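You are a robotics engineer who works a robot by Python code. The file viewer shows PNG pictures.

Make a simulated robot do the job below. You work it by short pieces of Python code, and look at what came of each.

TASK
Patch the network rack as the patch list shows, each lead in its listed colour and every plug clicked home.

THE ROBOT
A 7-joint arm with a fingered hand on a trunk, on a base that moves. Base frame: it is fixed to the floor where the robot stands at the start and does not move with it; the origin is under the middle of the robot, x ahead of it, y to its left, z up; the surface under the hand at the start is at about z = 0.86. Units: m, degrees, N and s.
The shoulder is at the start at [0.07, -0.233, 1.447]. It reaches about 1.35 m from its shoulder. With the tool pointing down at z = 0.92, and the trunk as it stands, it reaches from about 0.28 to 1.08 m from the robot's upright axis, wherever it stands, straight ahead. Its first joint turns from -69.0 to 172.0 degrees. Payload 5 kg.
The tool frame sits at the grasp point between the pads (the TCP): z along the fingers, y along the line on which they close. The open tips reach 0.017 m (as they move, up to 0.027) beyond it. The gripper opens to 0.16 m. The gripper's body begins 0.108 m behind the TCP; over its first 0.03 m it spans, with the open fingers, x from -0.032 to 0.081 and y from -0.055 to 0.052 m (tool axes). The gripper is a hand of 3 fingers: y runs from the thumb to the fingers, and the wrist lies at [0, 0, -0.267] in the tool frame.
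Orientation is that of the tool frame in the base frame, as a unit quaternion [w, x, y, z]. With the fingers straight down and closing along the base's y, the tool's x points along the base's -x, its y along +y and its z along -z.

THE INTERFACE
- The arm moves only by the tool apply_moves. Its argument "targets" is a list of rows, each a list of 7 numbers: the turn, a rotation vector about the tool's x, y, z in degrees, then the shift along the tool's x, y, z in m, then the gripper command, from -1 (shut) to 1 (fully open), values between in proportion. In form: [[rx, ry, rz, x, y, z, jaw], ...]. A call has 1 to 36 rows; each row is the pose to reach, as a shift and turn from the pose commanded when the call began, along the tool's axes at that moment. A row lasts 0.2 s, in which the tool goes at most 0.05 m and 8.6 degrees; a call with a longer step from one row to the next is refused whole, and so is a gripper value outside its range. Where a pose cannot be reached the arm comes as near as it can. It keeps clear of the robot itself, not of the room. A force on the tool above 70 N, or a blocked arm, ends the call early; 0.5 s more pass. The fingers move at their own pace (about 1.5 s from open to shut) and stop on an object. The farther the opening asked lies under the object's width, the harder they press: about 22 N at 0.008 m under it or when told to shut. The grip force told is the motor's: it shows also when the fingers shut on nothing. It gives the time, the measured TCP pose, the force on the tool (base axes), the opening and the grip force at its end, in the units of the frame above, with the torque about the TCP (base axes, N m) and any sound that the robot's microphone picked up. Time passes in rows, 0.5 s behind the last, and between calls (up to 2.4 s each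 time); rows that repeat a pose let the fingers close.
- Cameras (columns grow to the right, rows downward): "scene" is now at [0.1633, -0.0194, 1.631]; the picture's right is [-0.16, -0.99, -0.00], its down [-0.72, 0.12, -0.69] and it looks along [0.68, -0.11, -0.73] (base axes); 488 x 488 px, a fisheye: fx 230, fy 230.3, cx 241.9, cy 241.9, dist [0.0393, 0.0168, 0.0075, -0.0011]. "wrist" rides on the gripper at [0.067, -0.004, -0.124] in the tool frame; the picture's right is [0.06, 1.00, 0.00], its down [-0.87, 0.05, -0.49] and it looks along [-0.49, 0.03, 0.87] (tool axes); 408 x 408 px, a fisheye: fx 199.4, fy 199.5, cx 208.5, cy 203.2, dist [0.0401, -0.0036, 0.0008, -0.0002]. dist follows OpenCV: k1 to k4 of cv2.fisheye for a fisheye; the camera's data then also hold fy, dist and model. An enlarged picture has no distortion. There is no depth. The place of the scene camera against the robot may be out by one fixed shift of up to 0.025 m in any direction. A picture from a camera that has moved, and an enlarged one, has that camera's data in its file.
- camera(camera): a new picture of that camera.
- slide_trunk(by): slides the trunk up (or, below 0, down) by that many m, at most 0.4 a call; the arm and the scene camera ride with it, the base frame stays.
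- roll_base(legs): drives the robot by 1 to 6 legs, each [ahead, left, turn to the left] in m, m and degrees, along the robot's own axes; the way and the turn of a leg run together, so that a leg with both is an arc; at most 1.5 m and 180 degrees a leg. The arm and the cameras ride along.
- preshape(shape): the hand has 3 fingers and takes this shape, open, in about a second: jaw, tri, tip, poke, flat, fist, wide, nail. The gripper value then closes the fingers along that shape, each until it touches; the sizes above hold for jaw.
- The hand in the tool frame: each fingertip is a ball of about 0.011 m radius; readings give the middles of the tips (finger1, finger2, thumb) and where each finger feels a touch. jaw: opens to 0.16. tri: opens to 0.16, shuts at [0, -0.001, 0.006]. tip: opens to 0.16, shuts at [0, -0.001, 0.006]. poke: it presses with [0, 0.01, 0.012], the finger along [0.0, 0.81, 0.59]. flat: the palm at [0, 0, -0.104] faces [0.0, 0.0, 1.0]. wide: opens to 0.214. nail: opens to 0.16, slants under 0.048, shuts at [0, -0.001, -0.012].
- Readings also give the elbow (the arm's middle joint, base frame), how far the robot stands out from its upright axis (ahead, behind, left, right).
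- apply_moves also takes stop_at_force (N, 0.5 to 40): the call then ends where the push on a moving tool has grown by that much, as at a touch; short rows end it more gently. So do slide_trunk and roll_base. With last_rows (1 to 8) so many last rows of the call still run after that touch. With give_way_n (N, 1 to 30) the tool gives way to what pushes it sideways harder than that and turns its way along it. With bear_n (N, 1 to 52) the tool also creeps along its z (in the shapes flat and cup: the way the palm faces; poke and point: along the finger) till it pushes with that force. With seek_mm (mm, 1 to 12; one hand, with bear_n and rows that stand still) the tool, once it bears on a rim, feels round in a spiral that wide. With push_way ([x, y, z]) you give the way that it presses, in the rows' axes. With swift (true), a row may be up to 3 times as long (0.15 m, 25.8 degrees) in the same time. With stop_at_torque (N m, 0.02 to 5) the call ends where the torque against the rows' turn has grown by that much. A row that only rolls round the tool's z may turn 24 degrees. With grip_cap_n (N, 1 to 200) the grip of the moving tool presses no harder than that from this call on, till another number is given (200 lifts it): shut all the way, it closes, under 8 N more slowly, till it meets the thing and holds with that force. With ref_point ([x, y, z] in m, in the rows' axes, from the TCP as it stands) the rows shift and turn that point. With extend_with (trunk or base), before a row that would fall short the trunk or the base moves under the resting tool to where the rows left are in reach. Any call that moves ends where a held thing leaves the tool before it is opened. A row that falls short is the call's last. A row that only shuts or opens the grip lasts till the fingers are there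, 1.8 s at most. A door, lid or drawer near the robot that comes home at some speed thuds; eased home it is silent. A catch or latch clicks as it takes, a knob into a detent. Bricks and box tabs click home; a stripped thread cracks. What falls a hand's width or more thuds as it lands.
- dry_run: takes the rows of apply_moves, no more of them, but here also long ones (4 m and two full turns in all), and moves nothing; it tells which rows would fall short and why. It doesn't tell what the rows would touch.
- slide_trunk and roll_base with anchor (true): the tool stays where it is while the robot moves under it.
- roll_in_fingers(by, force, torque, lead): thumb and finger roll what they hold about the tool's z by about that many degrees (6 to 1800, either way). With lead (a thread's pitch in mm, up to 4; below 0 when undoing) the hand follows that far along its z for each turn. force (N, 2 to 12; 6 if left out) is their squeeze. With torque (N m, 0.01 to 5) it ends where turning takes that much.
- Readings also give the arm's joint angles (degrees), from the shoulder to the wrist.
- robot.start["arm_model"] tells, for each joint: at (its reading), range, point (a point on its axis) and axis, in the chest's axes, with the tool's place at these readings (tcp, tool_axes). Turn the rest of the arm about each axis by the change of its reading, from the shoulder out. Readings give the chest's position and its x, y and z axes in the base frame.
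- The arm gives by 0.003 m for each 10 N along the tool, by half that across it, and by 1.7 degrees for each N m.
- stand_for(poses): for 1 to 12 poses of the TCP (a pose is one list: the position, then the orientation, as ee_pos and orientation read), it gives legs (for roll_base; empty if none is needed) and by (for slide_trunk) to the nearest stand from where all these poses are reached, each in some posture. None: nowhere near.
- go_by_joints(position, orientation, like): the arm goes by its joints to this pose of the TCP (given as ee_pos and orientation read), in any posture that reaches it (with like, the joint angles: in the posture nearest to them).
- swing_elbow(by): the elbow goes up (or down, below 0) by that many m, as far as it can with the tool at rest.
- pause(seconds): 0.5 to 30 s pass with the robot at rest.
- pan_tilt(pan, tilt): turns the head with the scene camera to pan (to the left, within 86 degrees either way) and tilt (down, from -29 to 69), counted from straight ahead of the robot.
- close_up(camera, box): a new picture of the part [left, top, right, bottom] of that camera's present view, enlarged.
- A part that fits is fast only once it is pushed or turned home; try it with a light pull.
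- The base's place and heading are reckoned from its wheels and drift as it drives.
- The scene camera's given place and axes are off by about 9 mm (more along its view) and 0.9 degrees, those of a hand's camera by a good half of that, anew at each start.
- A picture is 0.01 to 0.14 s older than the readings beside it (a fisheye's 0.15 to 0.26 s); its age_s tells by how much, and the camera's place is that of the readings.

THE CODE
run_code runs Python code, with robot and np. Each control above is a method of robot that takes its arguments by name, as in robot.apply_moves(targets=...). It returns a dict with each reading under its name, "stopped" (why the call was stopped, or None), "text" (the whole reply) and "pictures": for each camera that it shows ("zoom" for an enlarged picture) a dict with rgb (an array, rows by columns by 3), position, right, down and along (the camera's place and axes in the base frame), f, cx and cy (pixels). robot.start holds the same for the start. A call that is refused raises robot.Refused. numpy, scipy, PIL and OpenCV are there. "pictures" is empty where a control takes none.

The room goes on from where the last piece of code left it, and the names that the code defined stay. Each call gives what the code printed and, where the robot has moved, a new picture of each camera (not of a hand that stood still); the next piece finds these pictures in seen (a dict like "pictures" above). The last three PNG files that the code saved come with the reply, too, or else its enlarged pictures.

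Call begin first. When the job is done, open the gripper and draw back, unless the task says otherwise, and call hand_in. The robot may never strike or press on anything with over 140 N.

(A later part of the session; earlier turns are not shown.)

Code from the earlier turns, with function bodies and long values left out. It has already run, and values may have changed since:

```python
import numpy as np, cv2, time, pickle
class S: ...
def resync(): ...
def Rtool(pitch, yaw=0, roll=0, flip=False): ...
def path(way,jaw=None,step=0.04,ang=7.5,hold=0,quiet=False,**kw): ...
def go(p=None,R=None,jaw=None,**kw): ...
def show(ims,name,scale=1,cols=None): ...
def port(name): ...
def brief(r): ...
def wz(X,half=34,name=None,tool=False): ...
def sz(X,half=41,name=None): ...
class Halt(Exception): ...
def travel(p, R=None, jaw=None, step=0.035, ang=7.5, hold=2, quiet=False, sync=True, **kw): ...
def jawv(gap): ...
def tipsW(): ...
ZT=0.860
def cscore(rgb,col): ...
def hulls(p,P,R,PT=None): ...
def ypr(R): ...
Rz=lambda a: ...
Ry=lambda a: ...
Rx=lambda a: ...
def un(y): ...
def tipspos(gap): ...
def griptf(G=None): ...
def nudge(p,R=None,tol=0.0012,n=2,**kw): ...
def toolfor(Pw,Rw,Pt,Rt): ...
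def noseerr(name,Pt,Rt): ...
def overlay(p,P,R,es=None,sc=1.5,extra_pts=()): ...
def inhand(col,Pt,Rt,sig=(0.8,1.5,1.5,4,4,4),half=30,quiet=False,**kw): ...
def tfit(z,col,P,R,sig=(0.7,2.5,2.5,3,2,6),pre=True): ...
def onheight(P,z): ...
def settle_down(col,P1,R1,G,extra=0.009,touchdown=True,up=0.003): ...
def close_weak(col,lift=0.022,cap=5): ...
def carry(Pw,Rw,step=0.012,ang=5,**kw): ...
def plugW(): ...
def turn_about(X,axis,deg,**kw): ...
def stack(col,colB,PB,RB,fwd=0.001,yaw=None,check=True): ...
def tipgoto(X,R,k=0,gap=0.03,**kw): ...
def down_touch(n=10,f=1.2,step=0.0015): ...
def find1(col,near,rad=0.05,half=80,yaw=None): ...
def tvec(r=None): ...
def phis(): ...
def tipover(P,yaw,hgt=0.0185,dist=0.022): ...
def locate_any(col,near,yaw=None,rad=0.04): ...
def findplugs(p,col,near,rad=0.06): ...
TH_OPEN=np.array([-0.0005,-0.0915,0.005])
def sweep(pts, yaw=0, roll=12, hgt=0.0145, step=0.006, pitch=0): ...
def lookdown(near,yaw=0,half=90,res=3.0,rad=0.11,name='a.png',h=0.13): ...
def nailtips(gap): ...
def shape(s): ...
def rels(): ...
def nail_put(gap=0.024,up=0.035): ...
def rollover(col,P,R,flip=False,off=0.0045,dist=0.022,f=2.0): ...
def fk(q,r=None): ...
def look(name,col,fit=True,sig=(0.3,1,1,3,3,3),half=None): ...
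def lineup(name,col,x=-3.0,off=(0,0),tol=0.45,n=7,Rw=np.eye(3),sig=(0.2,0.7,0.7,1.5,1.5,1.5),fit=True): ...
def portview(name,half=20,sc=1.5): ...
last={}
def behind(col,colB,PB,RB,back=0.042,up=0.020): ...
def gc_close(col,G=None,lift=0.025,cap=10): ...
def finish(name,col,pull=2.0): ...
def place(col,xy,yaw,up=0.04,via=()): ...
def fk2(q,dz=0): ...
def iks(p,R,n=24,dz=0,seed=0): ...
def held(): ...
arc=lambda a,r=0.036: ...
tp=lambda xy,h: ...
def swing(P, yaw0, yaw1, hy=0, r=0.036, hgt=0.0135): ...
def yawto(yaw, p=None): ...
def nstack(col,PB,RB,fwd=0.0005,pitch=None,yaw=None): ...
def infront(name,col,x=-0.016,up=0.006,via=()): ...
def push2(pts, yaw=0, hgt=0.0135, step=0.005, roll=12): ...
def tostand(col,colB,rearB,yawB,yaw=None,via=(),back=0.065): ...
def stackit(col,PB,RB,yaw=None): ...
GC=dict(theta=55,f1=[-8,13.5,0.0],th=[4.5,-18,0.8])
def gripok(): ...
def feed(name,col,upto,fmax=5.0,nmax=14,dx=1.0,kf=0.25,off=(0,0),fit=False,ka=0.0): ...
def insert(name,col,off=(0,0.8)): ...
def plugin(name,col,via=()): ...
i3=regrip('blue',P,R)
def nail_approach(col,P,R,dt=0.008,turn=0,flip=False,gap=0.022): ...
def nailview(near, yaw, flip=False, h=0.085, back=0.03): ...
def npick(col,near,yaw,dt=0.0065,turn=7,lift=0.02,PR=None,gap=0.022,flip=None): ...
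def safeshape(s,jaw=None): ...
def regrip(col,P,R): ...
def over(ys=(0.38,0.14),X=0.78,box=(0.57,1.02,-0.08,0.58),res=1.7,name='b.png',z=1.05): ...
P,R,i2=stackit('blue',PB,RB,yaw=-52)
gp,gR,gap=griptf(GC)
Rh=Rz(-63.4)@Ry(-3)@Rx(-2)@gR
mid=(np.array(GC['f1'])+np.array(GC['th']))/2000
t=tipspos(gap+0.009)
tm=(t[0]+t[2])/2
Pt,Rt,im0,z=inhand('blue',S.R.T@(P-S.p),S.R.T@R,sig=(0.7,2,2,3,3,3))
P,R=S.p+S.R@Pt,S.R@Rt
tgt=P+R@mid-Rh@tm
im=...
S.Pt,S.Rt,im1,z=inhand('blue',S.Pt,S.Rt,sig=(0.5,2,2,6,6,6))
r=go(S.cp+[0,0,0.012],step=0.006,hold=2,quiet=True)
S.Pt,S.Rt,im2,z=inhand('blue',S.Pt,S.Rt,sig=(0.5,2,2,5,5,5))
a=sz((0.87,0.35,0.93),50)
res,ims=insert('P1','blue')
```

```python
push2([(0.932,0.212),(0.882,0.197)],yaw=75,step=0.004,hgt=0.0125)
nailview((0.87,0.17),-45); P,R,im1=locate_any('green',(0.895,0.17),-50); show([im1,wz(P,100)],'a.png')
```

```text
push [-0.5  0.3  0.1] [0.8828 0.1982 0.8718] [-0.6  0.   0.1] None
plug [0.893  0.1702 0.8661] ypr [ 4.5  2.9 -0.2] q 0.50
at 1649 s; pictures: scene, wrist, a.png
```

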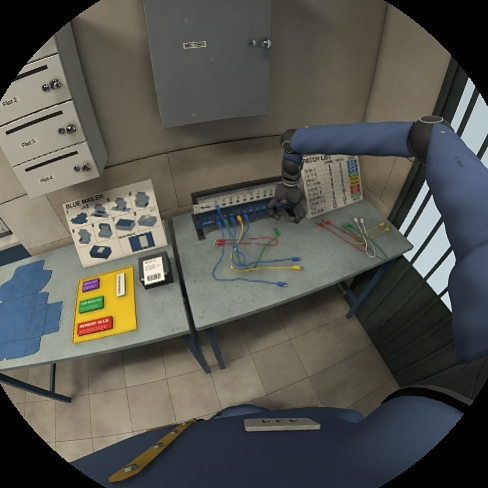

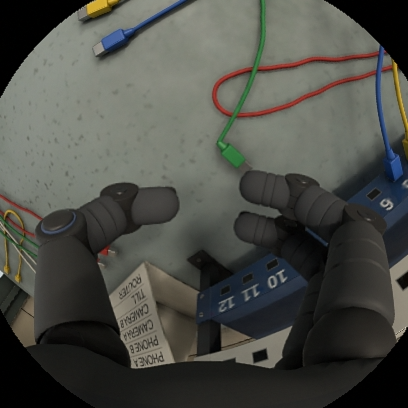

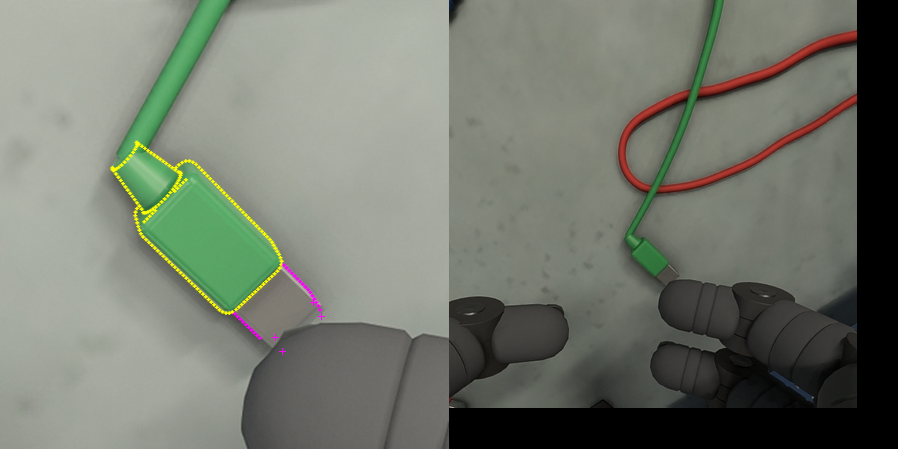

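```python
src='''
def swing(P,yaw0,yaw1,hy=0,r=0.036,hgt=0.0135):
    J=np.array(P)-Rz(yaw0)@[0.009,0,0]; sg=np.sign(yaw1-yaw0); arc=lambda a: (J+Rz(a)@[r,0,0])[:2]
    Rw=Rtool(0,yaw=hy)@Rx(-12)
    if (Rw@[0,1,0])[2]<0: Rw=Rtool(0,yaw=hy)@Rx(12)
    tp=lambda xy,h: np.array([xy[0],xy[1],ZT+h])-Rw@TH_OPEN
    a0=yaw0-sg*36; a1=yaw1-sg*19
    if S.p[2]<ZT+0.06: travel([S.p[0],S.p[1],ZT+0.07],quiet=True,hold=0)
    safeshape('tip'); yawto(hy); travel(tp(arc(a0),0.12),Rw,jaw=1,quiet=True,hold=0)
    travel(tp(arc(a0),0.05),Rw,jaw=1,quiet=True); nudge(tp(arc(a0),0.028),Rw); go(tp(arc(a0),hgt),step=0.005,hold=1,quiet=True)
    path([(tp(arc(a),hgt),None) for a in np.linspace(a0,a1,max(2,int(abs(a1-a0)/6)))[1:]],step=0.005,hold=2,quiet=True)
    go(S.cp+[0,0,0.04],step=0.012,quiet=True); return J+Rz(yaw1)@[0.02,0,0]
def push2(pts,yaw=0,hgt=0.0135,step=0.005,roll=12):
    Rw=Rtool(0,yaw=yaw)@Rx(-roll)
    if (Rw@[0,1,0])[2]<0: Rw=Rtool(0,yaw=yaw)@Rx(roll)
    tp=lambda xy,h: np.array([xy[0],xy[1],ZT+h])-Rw@TH_OPEN
    if S.p[2]<ZT+0.06: travel([S.p[0],S.p[1],ZT+0.07],quiet=True,hold=0)
    safeshape('tip'); yawto(yaw); travel(tp(pts[0],0.12),Rw,jaw=1,quiet=True,hold=0); travel(tp(pts[0],0.05),Rw,quiet=True); nudge(tp(pts[0],0.028),Rw)
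    r=go(tp(pts[0],hgt),step=0.005,hold=1,quiet=True); a=np.round(S.F,1)
    r=path([(tp(q,hgt),None) for q in pts[1:]],step=step,hold=2,quiet=True); print(' push',a,np.round(tipsW()[2],4),np.round(S.F,1),r['stopped'])
    go(S.cp+[0,0,0.045],step=0.012,quiet=True)
def stackit(col,PB,RB,yaw=None,over_=0.03):
    a=ypr(RB); y=float(np.clip(a[0],-64,45)) if yaw is None else yaw
    if abs(a[2])>12 or abs(y-a[0])>22: raise Halt('stand askew')
    if over_:
        # a little past the stand and back, so that the cable pulls less
        q=np.array([PB[0],PB[1],ZT+0.034]); d=Rz(y)@[over_,0,0]; d[0]=min(d[0],max(0,0.915-PB[0])); carry(q+d,Rz(y),step=0.012,hold=1); carry(q,Rz(y),step=0.012,hold=0)
    P,R,ims=nstack(col,PB,RB,yaw=y)
    if abs(ypr(R)[2])>12 or S.q<0.45: show(ims,'a.png'); raise Halt('plug askew')
    return P,R,ims
def locate(col,P,R,sig=(0.7,2.5,2.5,3,2,6),half=36,pre=True):
    z=wz(P+R@[0.013,0,0],half); P2,R2,inf=tfit(z,col,np.array(P,float),R,sig,pre); S.q=inf['q']
    print('plug',P2,'ypr',ypr(R2),'q %.2f'%inf['q']); return P2,R2,overlay(z,P2,R2,sc=1.1)
'''
open('h54.py','w').write(src); exec(src)
c=swing(P,4.5,-50,hy=80)
i0=npick('blue',(0.642,0.275),-120)
PB,RB,i1=tostand('blue','green',(0.890,0.163),-50,yaw=-50,via=[(0.68,0.29,ZT+0.06,-105),(0.78,0.25,ZT+0.06,-65)])
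show(i0[1:]+i1+[sz((0.82,0.28,ZT),50)],'a.png',0.75,5)
```

```text
plug [0.6504 0.2877 0.8659] ypr [-120.5    0.9    0. ] q 0.71
plug [0.6494 0.2865 0.8657] ypr [-120.3    0.5    0.3] q 0.72
 down True F [-0.9 -0.4  5.5] [10.3 10.1 12.5]
 lifted p=[0.6459 0.281  0.8752] F=[-0.  -0.2  0. ] M=[ 0.01 -0.02 -0.03] gap=0.0084 g=9.6 elbY=-0.05 stop=None [[-2.8, -9.8, -0.2], [0.1, -8.3, 1.9], [2.0, 10.4, -0.1]]
plug W [0.6493 0.2869 0.8845] ypr [-119.4    4.2    2.6] q 0.62 n 79 
 tips in plug [[20.2, -16.0, 5.5], [-10.6, -10.8, 2.3], [8.8, 17.2, 4.4]]
plug W [0.8465 0.2136 0.8868] ypr [-50.7  -3.5   1.5] q 0.68 n 79 
 tips in plug [[20.5, -15.7, 4.8], [-10.5, -11.1, 3.4], [8.5, 17.3, 3.5]]
plug [0.8888 0.1646 0.866 ] ypr [-70.2   1.3   2. ] q 0.64
at 1689 s; pictures: scene, wrist
```

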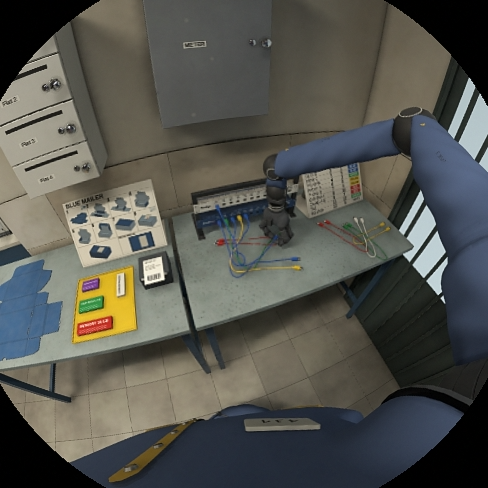

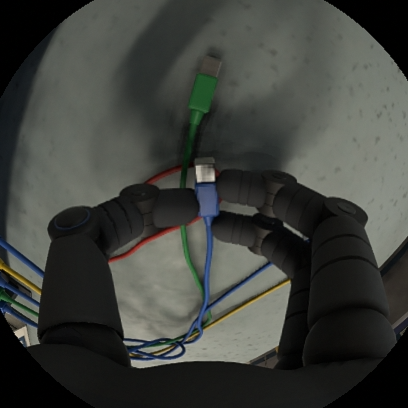

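```python
P,R,i2=stackit('blue',PB,RB,yaw=-58)
i3=regrip('blue',P,R)
show(i2+i3,'c.png',0.6,4)
def pvia(name): return [(min(plugW()[0][0],0.89),plugW()[0][1]+0.01,0.95,-45),(0.88,min(0.24,port(name)[1]-0.03),1.02,-15),(0.89,port(name)[1]-0.04,1.03,0)]
res=plugin('P2','blue',via=pvia('P2'))
if res=='done': over(z=1.10)
```

```text
down True p=[0.8908 0.1567 0.8715] F=[-0.6 -0.1  1.1] M=[-0.04  0.02  0.01] gap=0.0083 g=10.0 elbY=0.03 stop=None plug [ 1.1 -0.6  2.2]
plug [0.8874 0.1621 0.878 ] ypr [-55.2   2.6  -0.2] q 0.31
plug [0.8872 0.162  0.8779] ypr [-54.9   3.3  -0.7] q 0.32
 on top [ 0.2 -1.2 -0.5]
Traceback (most recent call last):
  File "code155", line 1, in <module>
    P,R,i2=stackit('blue',PB,RB,yaw=-58)
           ~~~~~~~^^^^^^^^^^^^^^^^^^^^^^
Halt: plug askew
at 1699 s; pictures: scene, wrist, a.png
```

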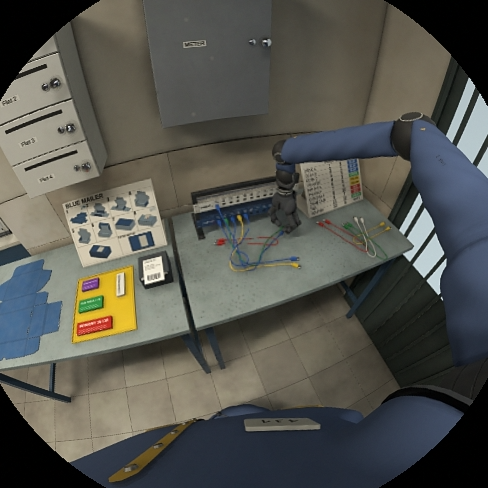

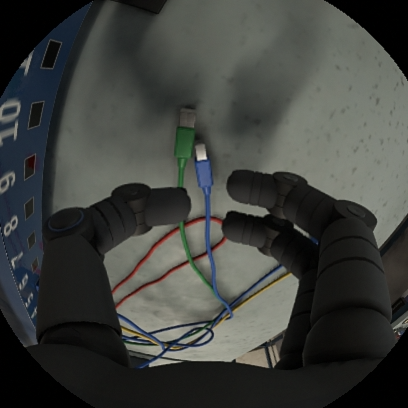

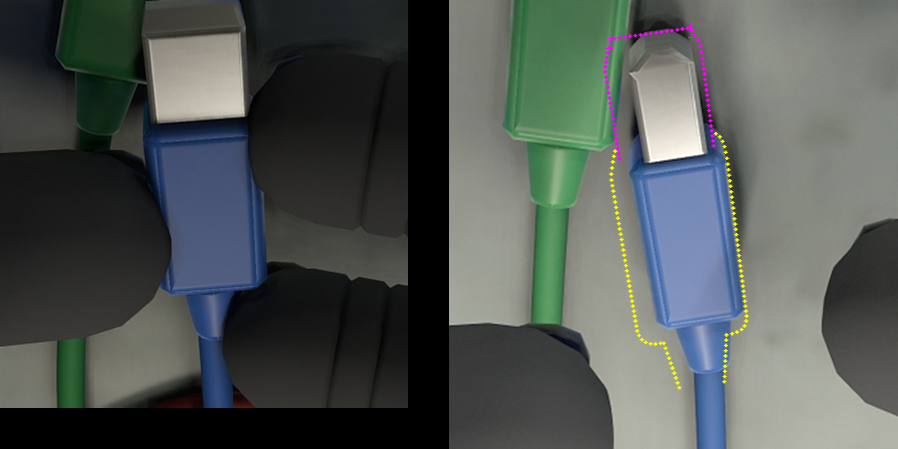

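```python
nailview((0.895,0.15),-58,flip=True,h=0.075); P,R,im=locate_any('blue',(0.892,0.152),-55,rad=0.03); PG,RG,img=locate_any('green',(0.92,0.135),-62,rad=0.035)
Rl=Rz(ypr(R)[0]); print(Rl.T@(PG-P))
show([im,img,wz(P,110)],'a.png')
```

```text
plug [0.8864 0.1628 0.8652] ypr [-54.6   1.4  88.3] q 0.65
plug [0.9144 0.1489 0.8657] ypr [-71.    0.1   2.4] q 0.63
[ 0.027   0.0147 -0.001 ]
at 1701 s; pictures: scene, wrist, a.png
```

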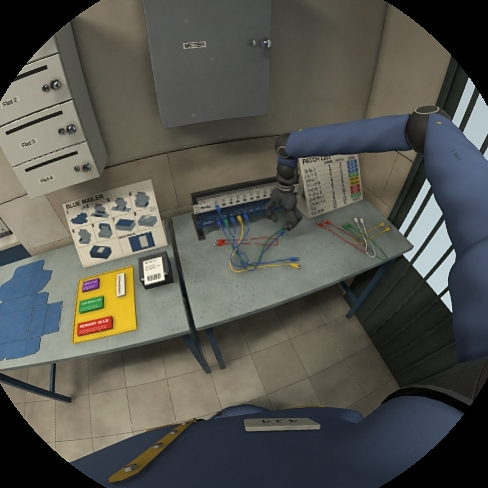

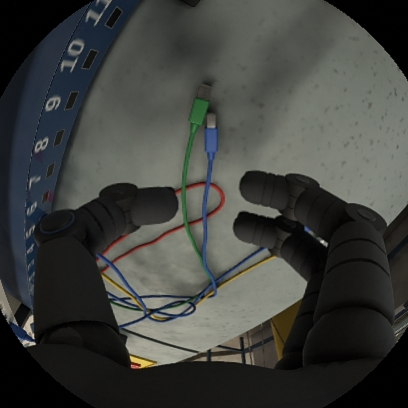

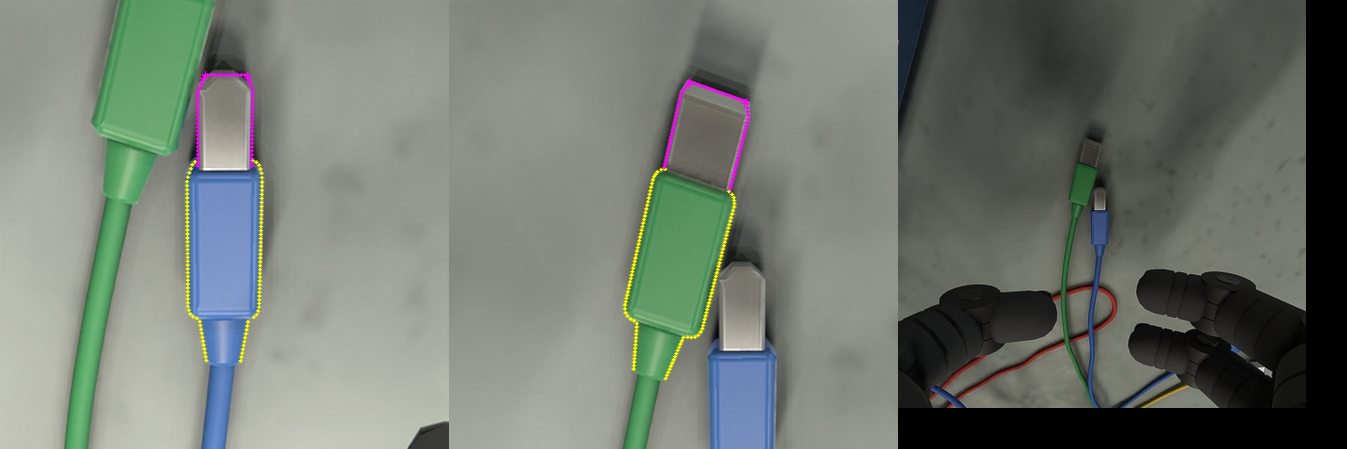

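```python
src='''
def roll2(col,P,R,sg,hy=80,off=0.004,dist=0.022,f=2.0):
    Rl=Rz(ypr(R)[0]); Rw=Rtool(0,yaw=hy)@Rx(-12)
    if (Rw@[0,1,0])[2]<0: Rw=Rtool(0,yaw=hy)@Rx(12)
    C=np.array([P[0],P[1],ZT])+Rl@[0.012,sg*off,0]; tp=lambda h: C+[0,0,h]-Rw@TH_OPEN
    safeshape('tip'); yawto(hy); travel(tp(0.11),Rw,jaw=1,quiet=True,hold=0); travel(tp(0.06),Rw,quiet=True); nudge(tp(0.04),Rw,tol=0.001,n=2)
    resync(); go(tp(0.029),step=0.005,hold=1,quiet=True); ok=down_touch(8,f,0.001); print(' press',ok,np.round(Rl.T@(tipsW()[2]-P)*1000,1),rels(),np.round(S.F,1))
    r=go(S.cp+Rl@[0,sg*dist*0.5,0],step=0.002,hold=1,quiet=True); a=np.round(S.F,1)
    r=go(S.cp+Rl@[0,sg*dist*0.5,-0.001],step=0.002,hold=1,quiet=True); print(' ',a,np.round(S.F,1))
    go(S.cp+[0,0,0.04],step=0.01,quiet=True); return P+Rl@[0.012,sg*0.013,0]
'''
open('h55.py','w').write(src); exec(src)
c=roll2('blue',P,R,-1)
nailview(c,-58,flip=True,h=0.075); P,R,im=locate_any('blue',c,-55,rad=0.03); show([im,wz(P,110)],'a.png')
```

```text
press True [11.7 -5.8 16.8] [None, None, [-1.1, -5.5, 10.3]] [-0.6  0.2  2.7]
  [0.1 0.7 3.4] [0.8 0.4 0.2]
plug [0.8801 0.1587 0.8661] ypr [-60.8   0.3  -1.6] q 0.64
at 1723 s; pictures: scene, wrist, a.png
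```

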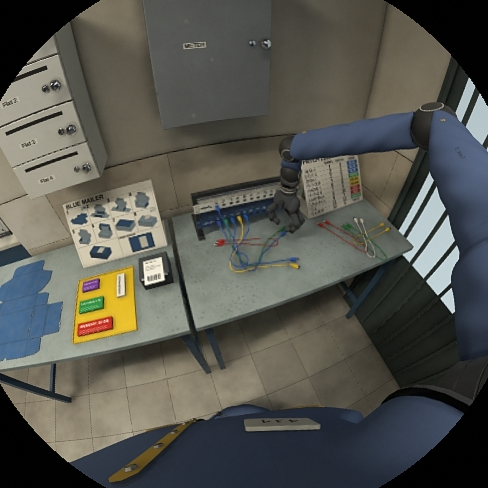

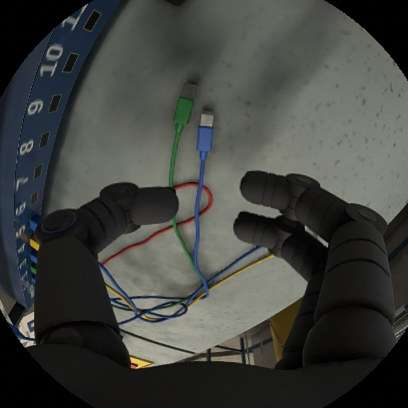

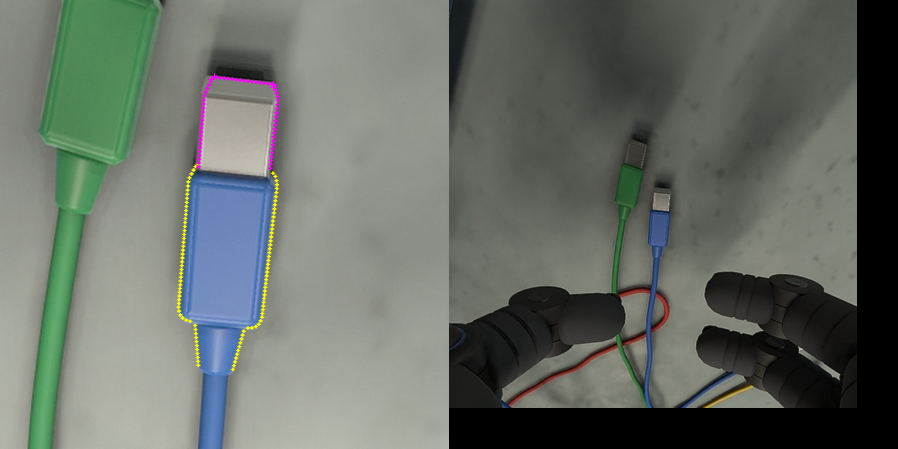

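```python
Rl=Rz(ypr(R)[0]); a=P+Rl@[-0.004,0.0135,0]; b=P+Rl@[-0.004,-0.052,0]
push2([a[:2],b[:2]],yaw=80,step=0.005)
Rg=Rz(-71); a=PG+Rg@[0.0,0.024,0]; b=PG+Rg@[0.0,-0.011,0]
push2([a[:2],b[:2]],yaw=80,step=0.004)
nailview((0.86,0.13),-65,flip=True,h=0.09); z=wz((0.86,0.13,ZT),100); print(findplugs(z,'blue',(0.83,0.12)),findplugs(z,'green',(0.89,0.13))); show([z],'a.png',1.2)
```

```text
push [-0.8  1.7  6.6] [0.8311 0.1359 0.8752] [-0.3  0.2  0.1] None
 push [0.7 0.3 0. ] [0.9046 0.1452 0.8741] [ 0.   0.2 -0.4] None
[(array([0.8245, 0.1228, 0.8662]), -77.42262781178565)] [(array([0.8898, 0.1394, 0.8662]), -76.37219076077076)]
at 1749 s; pictures: scene, wrist, a.png
```

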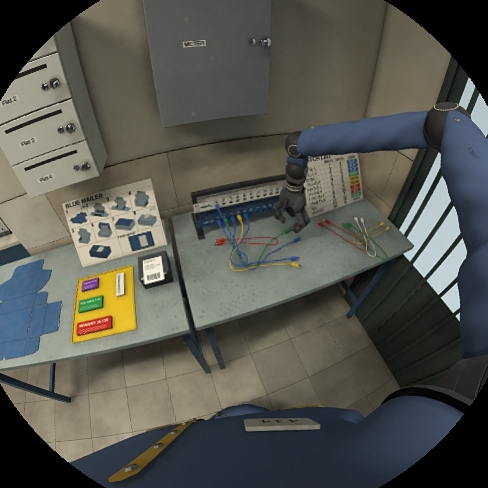

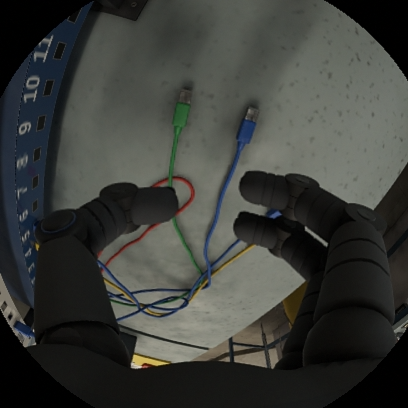

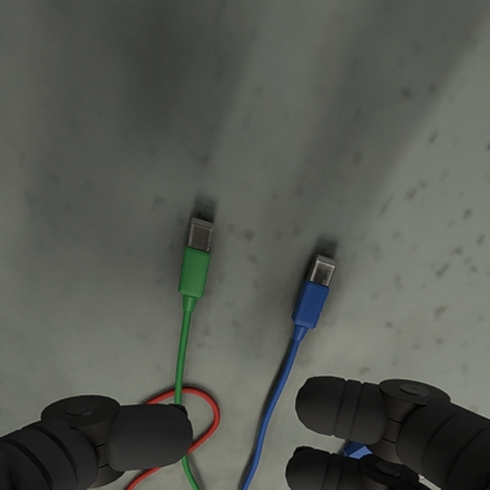

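```python
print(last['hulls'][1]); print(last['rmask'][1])
src='''
def stray(colB,poses,X):
    z=wz(X,55); m=(cscore(z['rgb'],colB)>0.55).astype(np.uint8); ppm=z['f']/np.linalg.norm(X-z['position'])/1000
    k=lambda d: cv2.getStructuringElement(cv2.MORPH_ELLIPSE,(int(d*ppm)|1,)*2)
    m=cv2.morphologyEx(m,cv2.MORPH_OPEN,k(6.5)); e=np.zeros_like(m)
    for P,R in poses:
        for uv,idx in hulls(z,P,R): cv2.fillConvexPoly(e,cv2.convexHull(np.round(uv).astype(np.int32)),1)
    e=cv2.dilate(e,k(5)); return float((m&(1-e)).sum()/ppm**2),z
def nstack(col,PB,RB,fwd=0.001,pitch=None,yaw=None,colB=None):
    a=ypr(RB); pitch=float(np.clip(a[1]*0.8,0,6)) if pitch is None else pitch; yaw=a[0] if yaw is None else yaw
    Rw=Rz(yaw)@Ry(pitch); top=np.array([PB[0],PB[1],ZT+0.018+0.024*np.sin(np.radians(pitch))])+Rz(a[0])@[0.011,0,0]+Rz(yaw)@[fwd-0.011,0,0]
    p,R=toolfor(top+[0,0,0.008],Rw,S.Pt,S.Rt); resync(); go(p,R,step=0.008,ang=3,hold=2,quiet=True)
    d=p-S.p; d[2]=0; go(S.cp+0.7*d+[0,0,-0.004],hold=2,quiet=True)
    if colB and colB!='white':
        ar,z=stray(colB,[(PB,RB),plugW()],PB+RB@[0.012,0,0]); print(' stray %.0f mm2'%ar)
        if ar>20: go(S.cp+[0,0,0.012],quiet=True); show([z],'a.png'); raise Halt('stand has moved')
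    ok=down_touch(8,1.3,0.0012); dz=(plugW()[0]-top)*1000; print(' down',ok,'F',np.round(S.F,1),'plug',np.round(dz,1))
    a=wz(S.Pt+S.Rt@[0.01,0,0],40,tool=True); Pw,Rw2=plugW()
    if not ok: go(S.cp+[0,0,0.015],quiet=True); show([a],'a.png'); raise Halt('no stand felt')
    go(jaw=jawv(0.020),hold=3,quiet=True)
    go(S.cp+[0,0,0.03],step=0.008,hold=2,quiet=True)
    P1,R1,im=locate(col,top,Rw,sig=(1.0,2.5,2.5,4,3,6),pre=False); P1,R1,im=locate(col,P1,R1,sig=(1.0,2,2,4,3,5),pre=False); print(' on top',np.round((P1-top)*1000,1))
    return onheight(P1,top[2]),R1,[a['rgb'],im]
def stackit(col,PB,RB,yaw=None,colB=None):
    a=ypr(RB); y=float(np.clip(a[0],-64,45)) if yaw is None else yaw
    if abs(a[2])>12 or abs(y-a[0])>22: raise Halt('stand askew')
    P,R,ims=nstack(col,PB,RB,yaw=y,colB=colB)
    if abs(ypr(R)[2])>12 or S.q<0.45: show(ims,'a.png'); raise Halt('plug askew')
    return P,R,ims
'''
open('h56.py','w').write(src); exec(src)
i0=npick('blue',(0.827,0.112),-77,flip=True)
PB,RB,i1=tostand('blue','green',(0.890,0.139),-76,yaw=-63,back=0.04,via=[(0.86,0.13,ZT+0.035,-66)])
P,R,i2=stackit('blue',PB,RB,yaw=-63,colB='green')
i3=regrip('blue',P,R)
show(i1[1:]+i2+i3,'a.png',0.6,5)
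```

```text
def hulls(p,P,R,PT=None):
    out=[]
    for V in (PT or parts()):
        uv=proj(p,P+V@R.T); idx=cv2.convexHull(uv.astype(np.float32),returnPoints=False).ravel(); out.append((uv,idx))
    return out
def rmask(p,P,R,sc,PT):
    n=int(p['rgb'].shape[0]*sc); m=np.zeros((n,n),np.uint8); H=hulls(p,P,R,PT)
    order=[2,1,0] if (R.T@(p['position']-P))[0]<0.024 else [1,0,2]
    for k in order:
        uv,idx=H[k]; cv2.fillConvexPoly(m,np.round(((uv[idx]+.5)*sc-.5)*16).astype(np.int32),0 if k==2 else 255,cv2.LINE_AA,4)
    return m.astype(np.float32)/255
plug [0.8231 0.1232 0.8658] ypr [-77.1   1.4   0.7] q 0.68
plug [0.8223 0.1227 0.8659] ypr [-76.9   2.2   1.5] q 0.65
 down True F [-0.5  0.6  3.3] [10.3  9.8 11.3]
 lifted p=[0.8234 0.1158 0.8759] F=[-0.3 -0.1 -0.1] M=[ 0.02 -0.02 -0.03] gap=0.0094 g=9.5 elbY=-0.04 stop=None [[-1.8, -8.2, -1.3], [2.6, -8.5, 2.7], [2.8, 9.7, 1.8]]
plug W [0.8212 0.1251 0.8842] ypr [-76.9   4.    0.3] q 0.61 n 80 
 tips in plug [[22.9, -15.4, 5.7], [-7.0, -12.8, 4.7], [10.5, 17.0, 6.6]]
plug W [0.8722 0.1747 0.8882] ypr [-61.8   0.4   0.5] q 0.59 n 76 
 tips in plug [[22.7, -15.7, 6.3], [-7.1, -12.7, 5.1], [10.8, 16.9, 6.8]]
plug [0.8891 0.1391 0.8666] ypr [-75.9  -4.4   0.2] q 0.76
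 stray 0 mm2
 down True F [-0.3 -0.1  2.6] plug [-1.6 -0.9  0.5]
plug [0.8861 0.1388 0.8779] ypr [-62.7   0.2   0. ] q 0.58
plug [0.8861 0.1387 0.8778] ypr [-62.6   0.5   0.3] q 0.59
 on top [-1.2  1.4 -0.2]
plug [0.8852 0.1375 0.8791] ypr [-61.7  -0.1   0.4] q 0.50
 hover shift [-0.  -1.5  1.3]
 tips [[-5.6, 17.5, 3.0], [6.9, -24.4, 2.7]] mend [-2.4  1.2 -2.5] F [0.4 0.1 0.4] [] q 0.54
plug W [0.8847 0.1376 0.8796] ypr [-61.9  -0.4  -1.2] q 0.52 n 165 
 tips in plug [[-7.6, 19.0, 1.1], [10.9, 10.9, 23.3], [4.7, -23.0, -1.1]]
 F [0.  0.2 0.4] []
at 1796 s; pictures: scene, wrist, a.png
```

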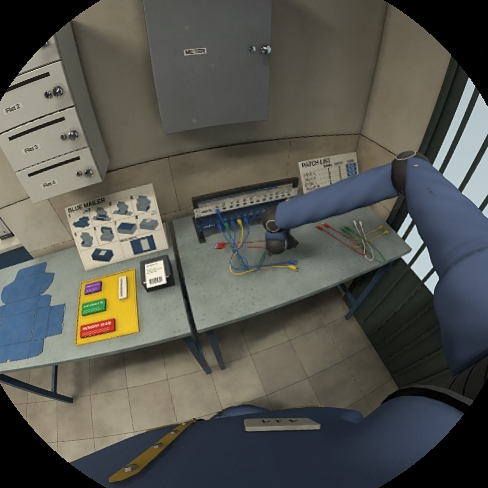

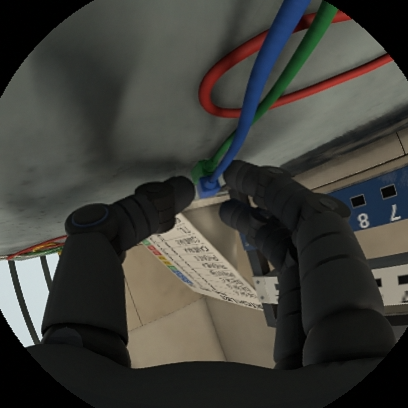

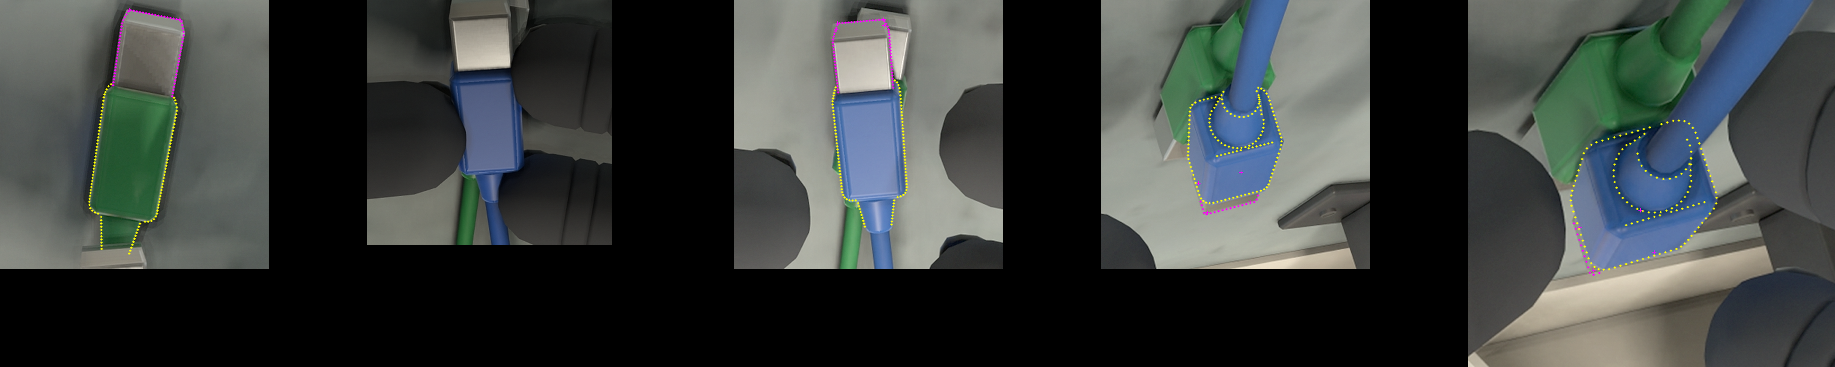

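```python
def pvia(name): return [(min(plugW()[0][0],0.88),plugW()[0][1]+0.015,0.95,-45),(0.88,min(0.22,port(name)[1]-0.03),1.02,-15),(0.89,port(name)[1]-0.04,1.03,0)]
res=plugin('P2','blue',via=pvia('P2'))
if res=='done': over(z=1.10)
```

```text
before [[-7.6, 19.0, 1.1], [10.9, 10.9, 23.3], [4.7, -23.0, -1.1]]
 shut p=[0.8797 0.1365 0.8896] F=[-0.   0.   0.1] M=[ 0.01 -0.01  0.01] gap=0.0002 g=7.2 elbY=0.01 stop=None [[-4.0, -6.8, -0.1], [6.0, -4.2, 11.1], [4.0, 10.1, 1.9]]
plug W [0.8854 0.1385 0.8799] ypr [-59.5  -1.6  -4.7] q 0.54 n 68 
 tips in plug [[-5.6, 11.5, 0.2], [12.8, -6.6, 18.3], [3.9, -17.1, 0.9]]
 lifted p=[0.8803 0.14   0.9142] F=[-0.1 -0.1 -0.4] M=[-0.01  0.03  0.03] gap=0.0000 g=7.1 elbY=0.00 stop=None [[-3.5, -7.2, 0.8], [5.9, -3.4, 5.9], [3.1, 7.7, 2.1]]
plug W [0.8862 0.142  0.9045] ypr [-58.2   0.4  -8.6] q 0.59 n 60 
 tips in plug [[-5.4, 11.4, 0.9], [11.6, -9.7, 17.4], [2.9, -16.3, 0.9]]
 front [-17.1   0.4   0.9] [ 1.2 -2.4 -0.9] p=[0.9446 0.3812 1.0221] F=[ 0.1  0.2 -0.4] M=[-0.01  0.03  0.  ] gap=0.0000 g=10.0 elbY=-0.07 stop=None [[-4.0, -5.4, 1.0], None, [1.5, 9.1, 4.0]] q 0.50
  line [-17.2   0.4   0.9] [ 1.3 -2.5 -1.2] F [ 0.1  0.2 -0.4] reg 12 q 0.50
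  line [-6.7 -0.9  1.3] [-0.2 -0.4  0.3] F [-0.1  0.3 -0.5] reg 11 q 0.54
  line [-1.5  0.7  1.4] [ 0.7 -0.1 -0.4] F [-0.3 -0.2 -0. ] reg 11 q 0.56
  feed mm/N -1.4/1.6 -1.1/6.8 -> force nose [-1.1  1.2  2.3] [ 2.  -1.8 -2.7] F [-6.8 -0.6 -0.1] []
stuck
at 1812 s; pictures: scene, wrist, a.png
```

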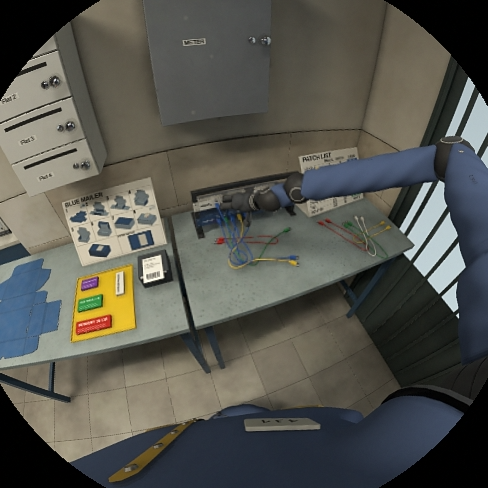

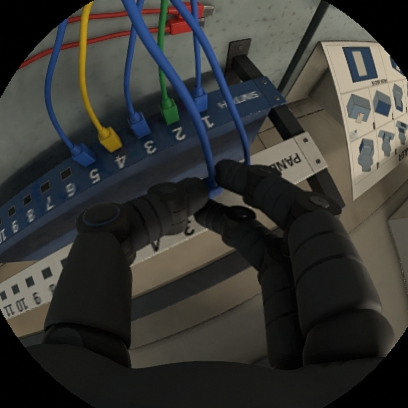

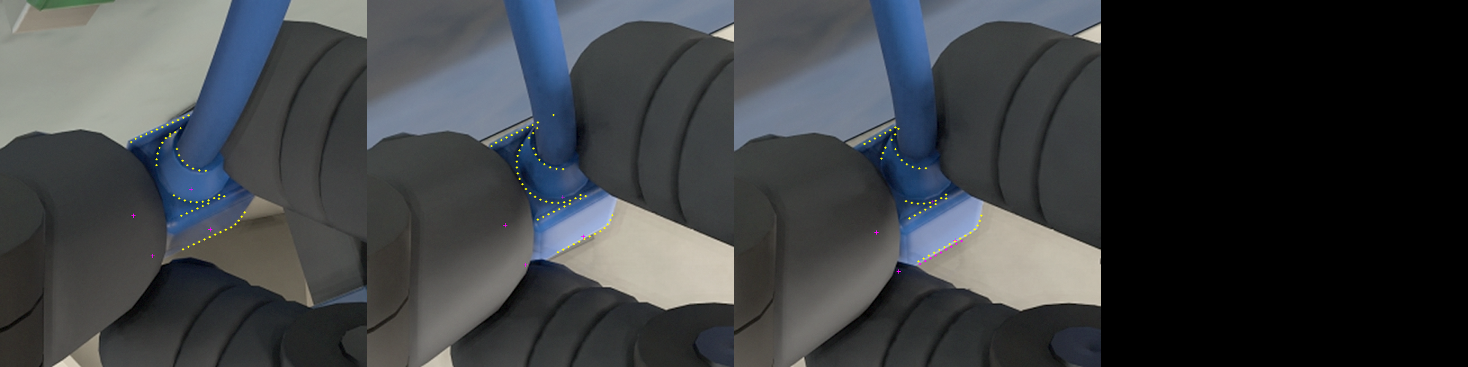

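```python
src='''
def insert(name,col,off=(0,0.7),first=True):
    ims=[]
    if first:
        lineup(name,col,x=-4,off=off,tol=2.0,n=2)
        if not gripok(): return 'grip',[S.im]
        go(jaw=jawv(0.001),hold=1,grip_cap_n=15,quiet=True)
    for tr in range(3):
        lineup(name,col,x=-3.0,off=off,tol=0.6,n=4); ims=[S.im]
        res=feed(name,col,upto=5.0,fmax=5.5,off=off,fit=True,ka=0.15); e=noseerr(name,S.Pt,S.Rt)
        if e[0]>=3.3 and np.abs(ypr(S.R@S.Rt)[:2]).max()<5: break
        if e[0]>1.5 and res=='force':
            res=feed(name,col,upto=5.0,fmax=7.5,off=off,fit=True,ka=0.15,nmax=3); e=noseerr(name,S.Pt,S.Rt)
            if e[0]>=3.3 and np.abs(ypr(S.R@S.Rt)[:2]).max()<5: break
        ims.append(S.im); go(S.cp+[-0.0045-max(e[0],0)/1000,0,0],hold=2,step=0.003,quiet=True)
        if not held(): return 'lost',ims
    else: return 'stuck',ims
    if res!='snap': res=feed(name,col,upto=14.5,fmax=17,off=off,fit=True,ka=0.15,nmax=14,dx=1.4)
    ims.append(S.im)
    if res!='snap': return res,ims
    ok=finish(name,col); ims.append(S.im); return ('done' if ok else 'no hold'),ims
'''
open('h57.py','w').write(src); exec(src)
go(S.cp+[-0.0045,0,0],hold=2,step=0.003,quiet=True)
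res,ims=insert('P2','blue',first=False); print(res); show(ims,'a.png',0.6)
if res=='done': travel([0.87,0.35,1.12],Rtool(10),jaw=jawv(0.06),quiet=True); over(z=1.10)
```

```text
line [-3.8  1.3  2. ] [ 1.3 -1.8 -3.9] F [-0.3  0.1 -0.9] reg 10 q 0.58
  line [-3.9 -0.9  1.2] [-1.3 -1.8 -0.7] F [-0.2 -0.   0.5] reg 13 q 0.66
  line [-2.9 -0.4 -0. ] [-1.3 -1.1 -1.2] F [-0.  -0.   0.2] reg 11 q 0.65
  line [-2.5  0.2  1.1] [-2.  -2.1 -1.1] F [-0.2 -0.3 -0.3] reg 14 q 0.67
  line [-3.6 -0.3 -1.1]
  feed mm/N -1.7/0.2 -1.4/3.6 -1.0/6.8 -> force nose [-1.   0.8  1.9] [ 1.7 -1.  -1.5] F [-6.8 -0.6 -0.1] []
  line [-3.5  0.9  2.5] [ 1.3 -0.3 -1.7] F [0.1 0.4 0.1] reg 10 q 0.53
  line [-3.4 -0.9  1.4] [-0.  -1.  -1.9] F [-0.3  0.1 -0.2] reg 9 q 0.67
  line [-3.  -1.   0.6] [-0.2 -0.7 -2. ] F [-0.2  0.2  0. ] reg 11 q 0.65
  line [-3.4 -0.1  1.2] [-0.3 -0.4  0.4] F [-0.1  0.5 -0.4] reg 11 q 0.63
  feed mm/N -3.1/0.3 -2.0/-0.1 -0.9/0.6 -0.7/1.4 0.5/1.6 1.2/2.3 2.2/3.9 2.3/4.1 4.1/3.8 5.0/4.9 -> deep nose [ 5.  -0.7  0.9] [ 1.  -0.9 -0.9] F [-4.9 -0.6  0.5] []
  feed mm/N 6.0/7.6 6.9/8.9 7.6/10.6 9.7/10.6 10.7/9.5 -> snap nose [10.7 -0.5  0.8] [ 1.  -0.9 -0.4] F [-9.5 -1.   0.1] ['heard: snap']
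 pull 4.1 N nose [ 9.5 -0.3  0.5] after 5 steps []
plug [0.9751 0.387  1.0143] ypr [ 3.3  0.3 -1.1] q 0.53
 seated rear [-24.9  -1.8   0.3] [-0.3  0.1  0.2]
done
at 1845 s; pictures: scene, wrist, a.png, b.png
```

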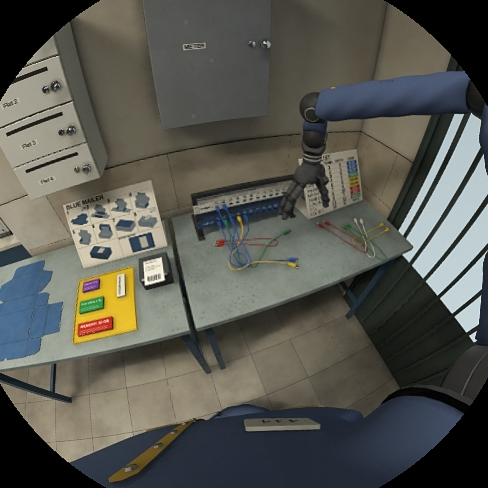

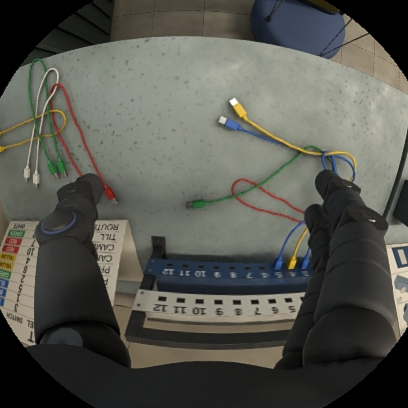

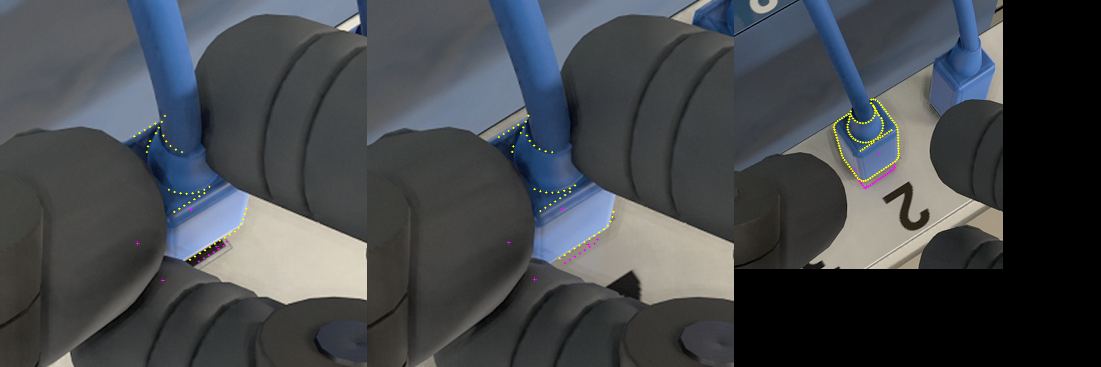

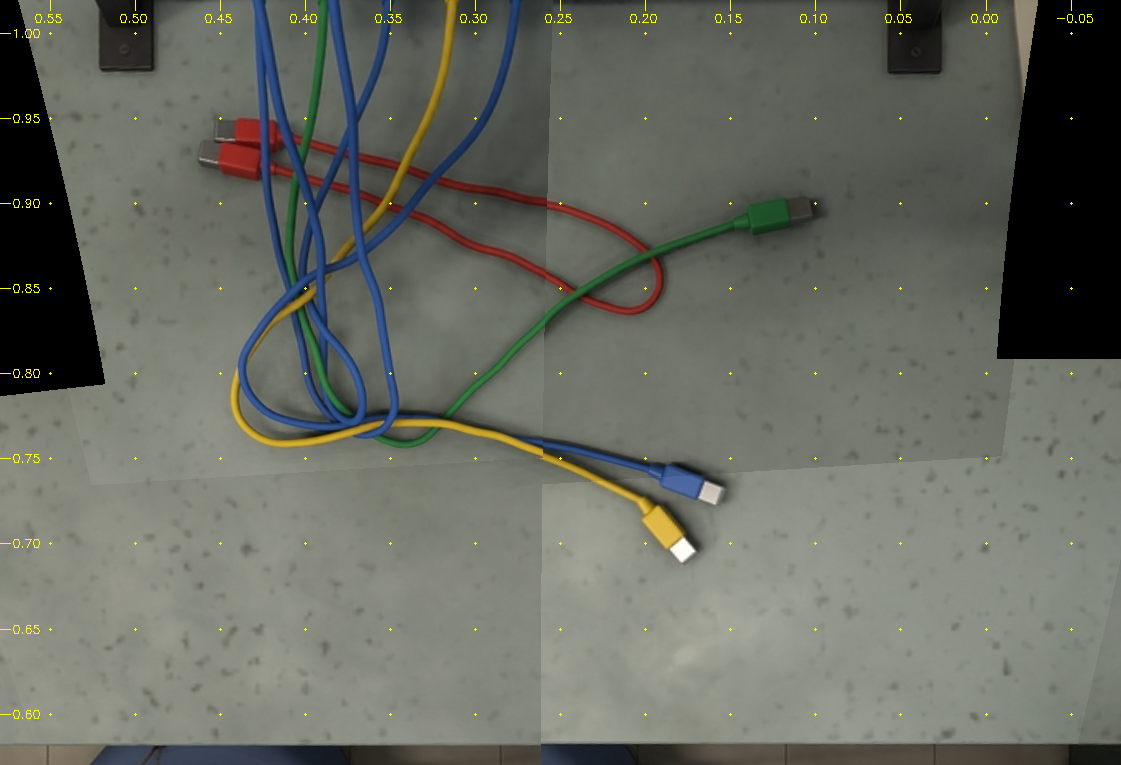

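```python
push2([(0.7315,0.2005),(0.778,0.205)],yaw=80,step=0.005)
nailview((0.78,0.18),-90,h=0.09); z=wz((0.77,0.18,ZT),100); print(findplugs(z,'blue',(0.785,0.18)),findplugs(z,'yellow',(0.71,0.19))); show([z],'a.png',1.2)
```

```text
push [-0.1  1.1  1.4] [0.7788 0.2064 0.8736] [ 0.1 -0.3  0.3] None
[(array([0.7895, 0.1866, 0.8662]), -87.54345220112795)] [(array([0.7191, 0.1985, 0.8662]), -140.865936415578)]
at 1868 s; pictures: scene, wrist, a.png
```

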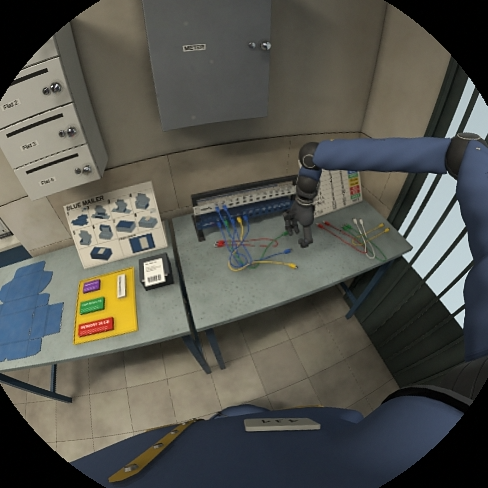

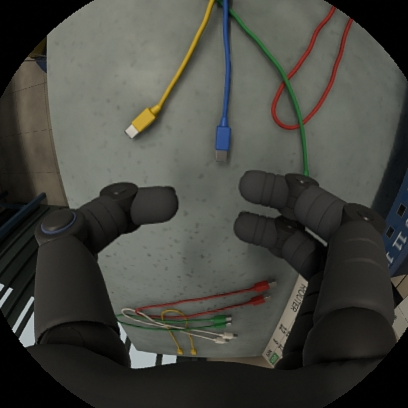

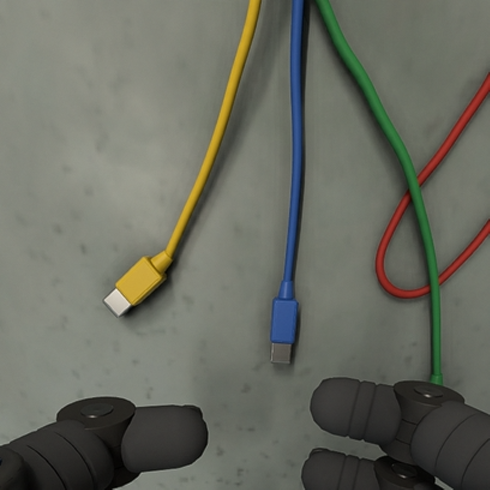

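```python
i0=npick('blue',(0.79,0.176),-88,flip=True)
carry(np.array([0.835,0.085,ZT+0.035]),Rz(-72),step=0.012,hold=2); print(np.round(S.F,1))
carry(np.array([0.85,0.16,ZT+0.035]),Rz(-68),step=0.012,hold=2)
z=wz((0.88,0.12,ZT),100); c=findplugs(z,'green',(0.895,0.12)); print(c)
show([i0[-1],z,sz((0.82,0.28,ZT),50)],'a.png',1.0)
```

```text
plug [0.7894 0.1873 0.8666] ypr [-89.5   0.3   0.8] q 0.71
plug [0.7888 0.1873 0.8662] ypr [-89.    0.1   1.4] q 0.68
 down True F [-0.3  1.2  2.7] [11.1 10.7 11.9]
 lifted p=[0.7908 0.1808 0.8775] F=[ 0.2 -0.3  0. ] M=[-0.03  0.    0.04] gap=0.0083 g=9.8 elbY=-0.03 stop=None [[-0.8, -9.2, -0.3], [2.0, -8.4, 2.6], [2.7, 10.5, 2.1]]
plug W [0.7883 0.1862 0.8856] ypr [-83.8   0.5   3.2] q 0.46 n 95 
 tips in plug [[16.8, -15.3, 5.1], [-12.7, -6.7, 4.2], [9.8, 19.0, 5.1]]
[ 0.1  0.1 -0.2]
[(array([0.9081, 0.1492, 0.8662]), -94.54700653482173)]
at 1891 s; pictures: scene, wrist, a.png
```

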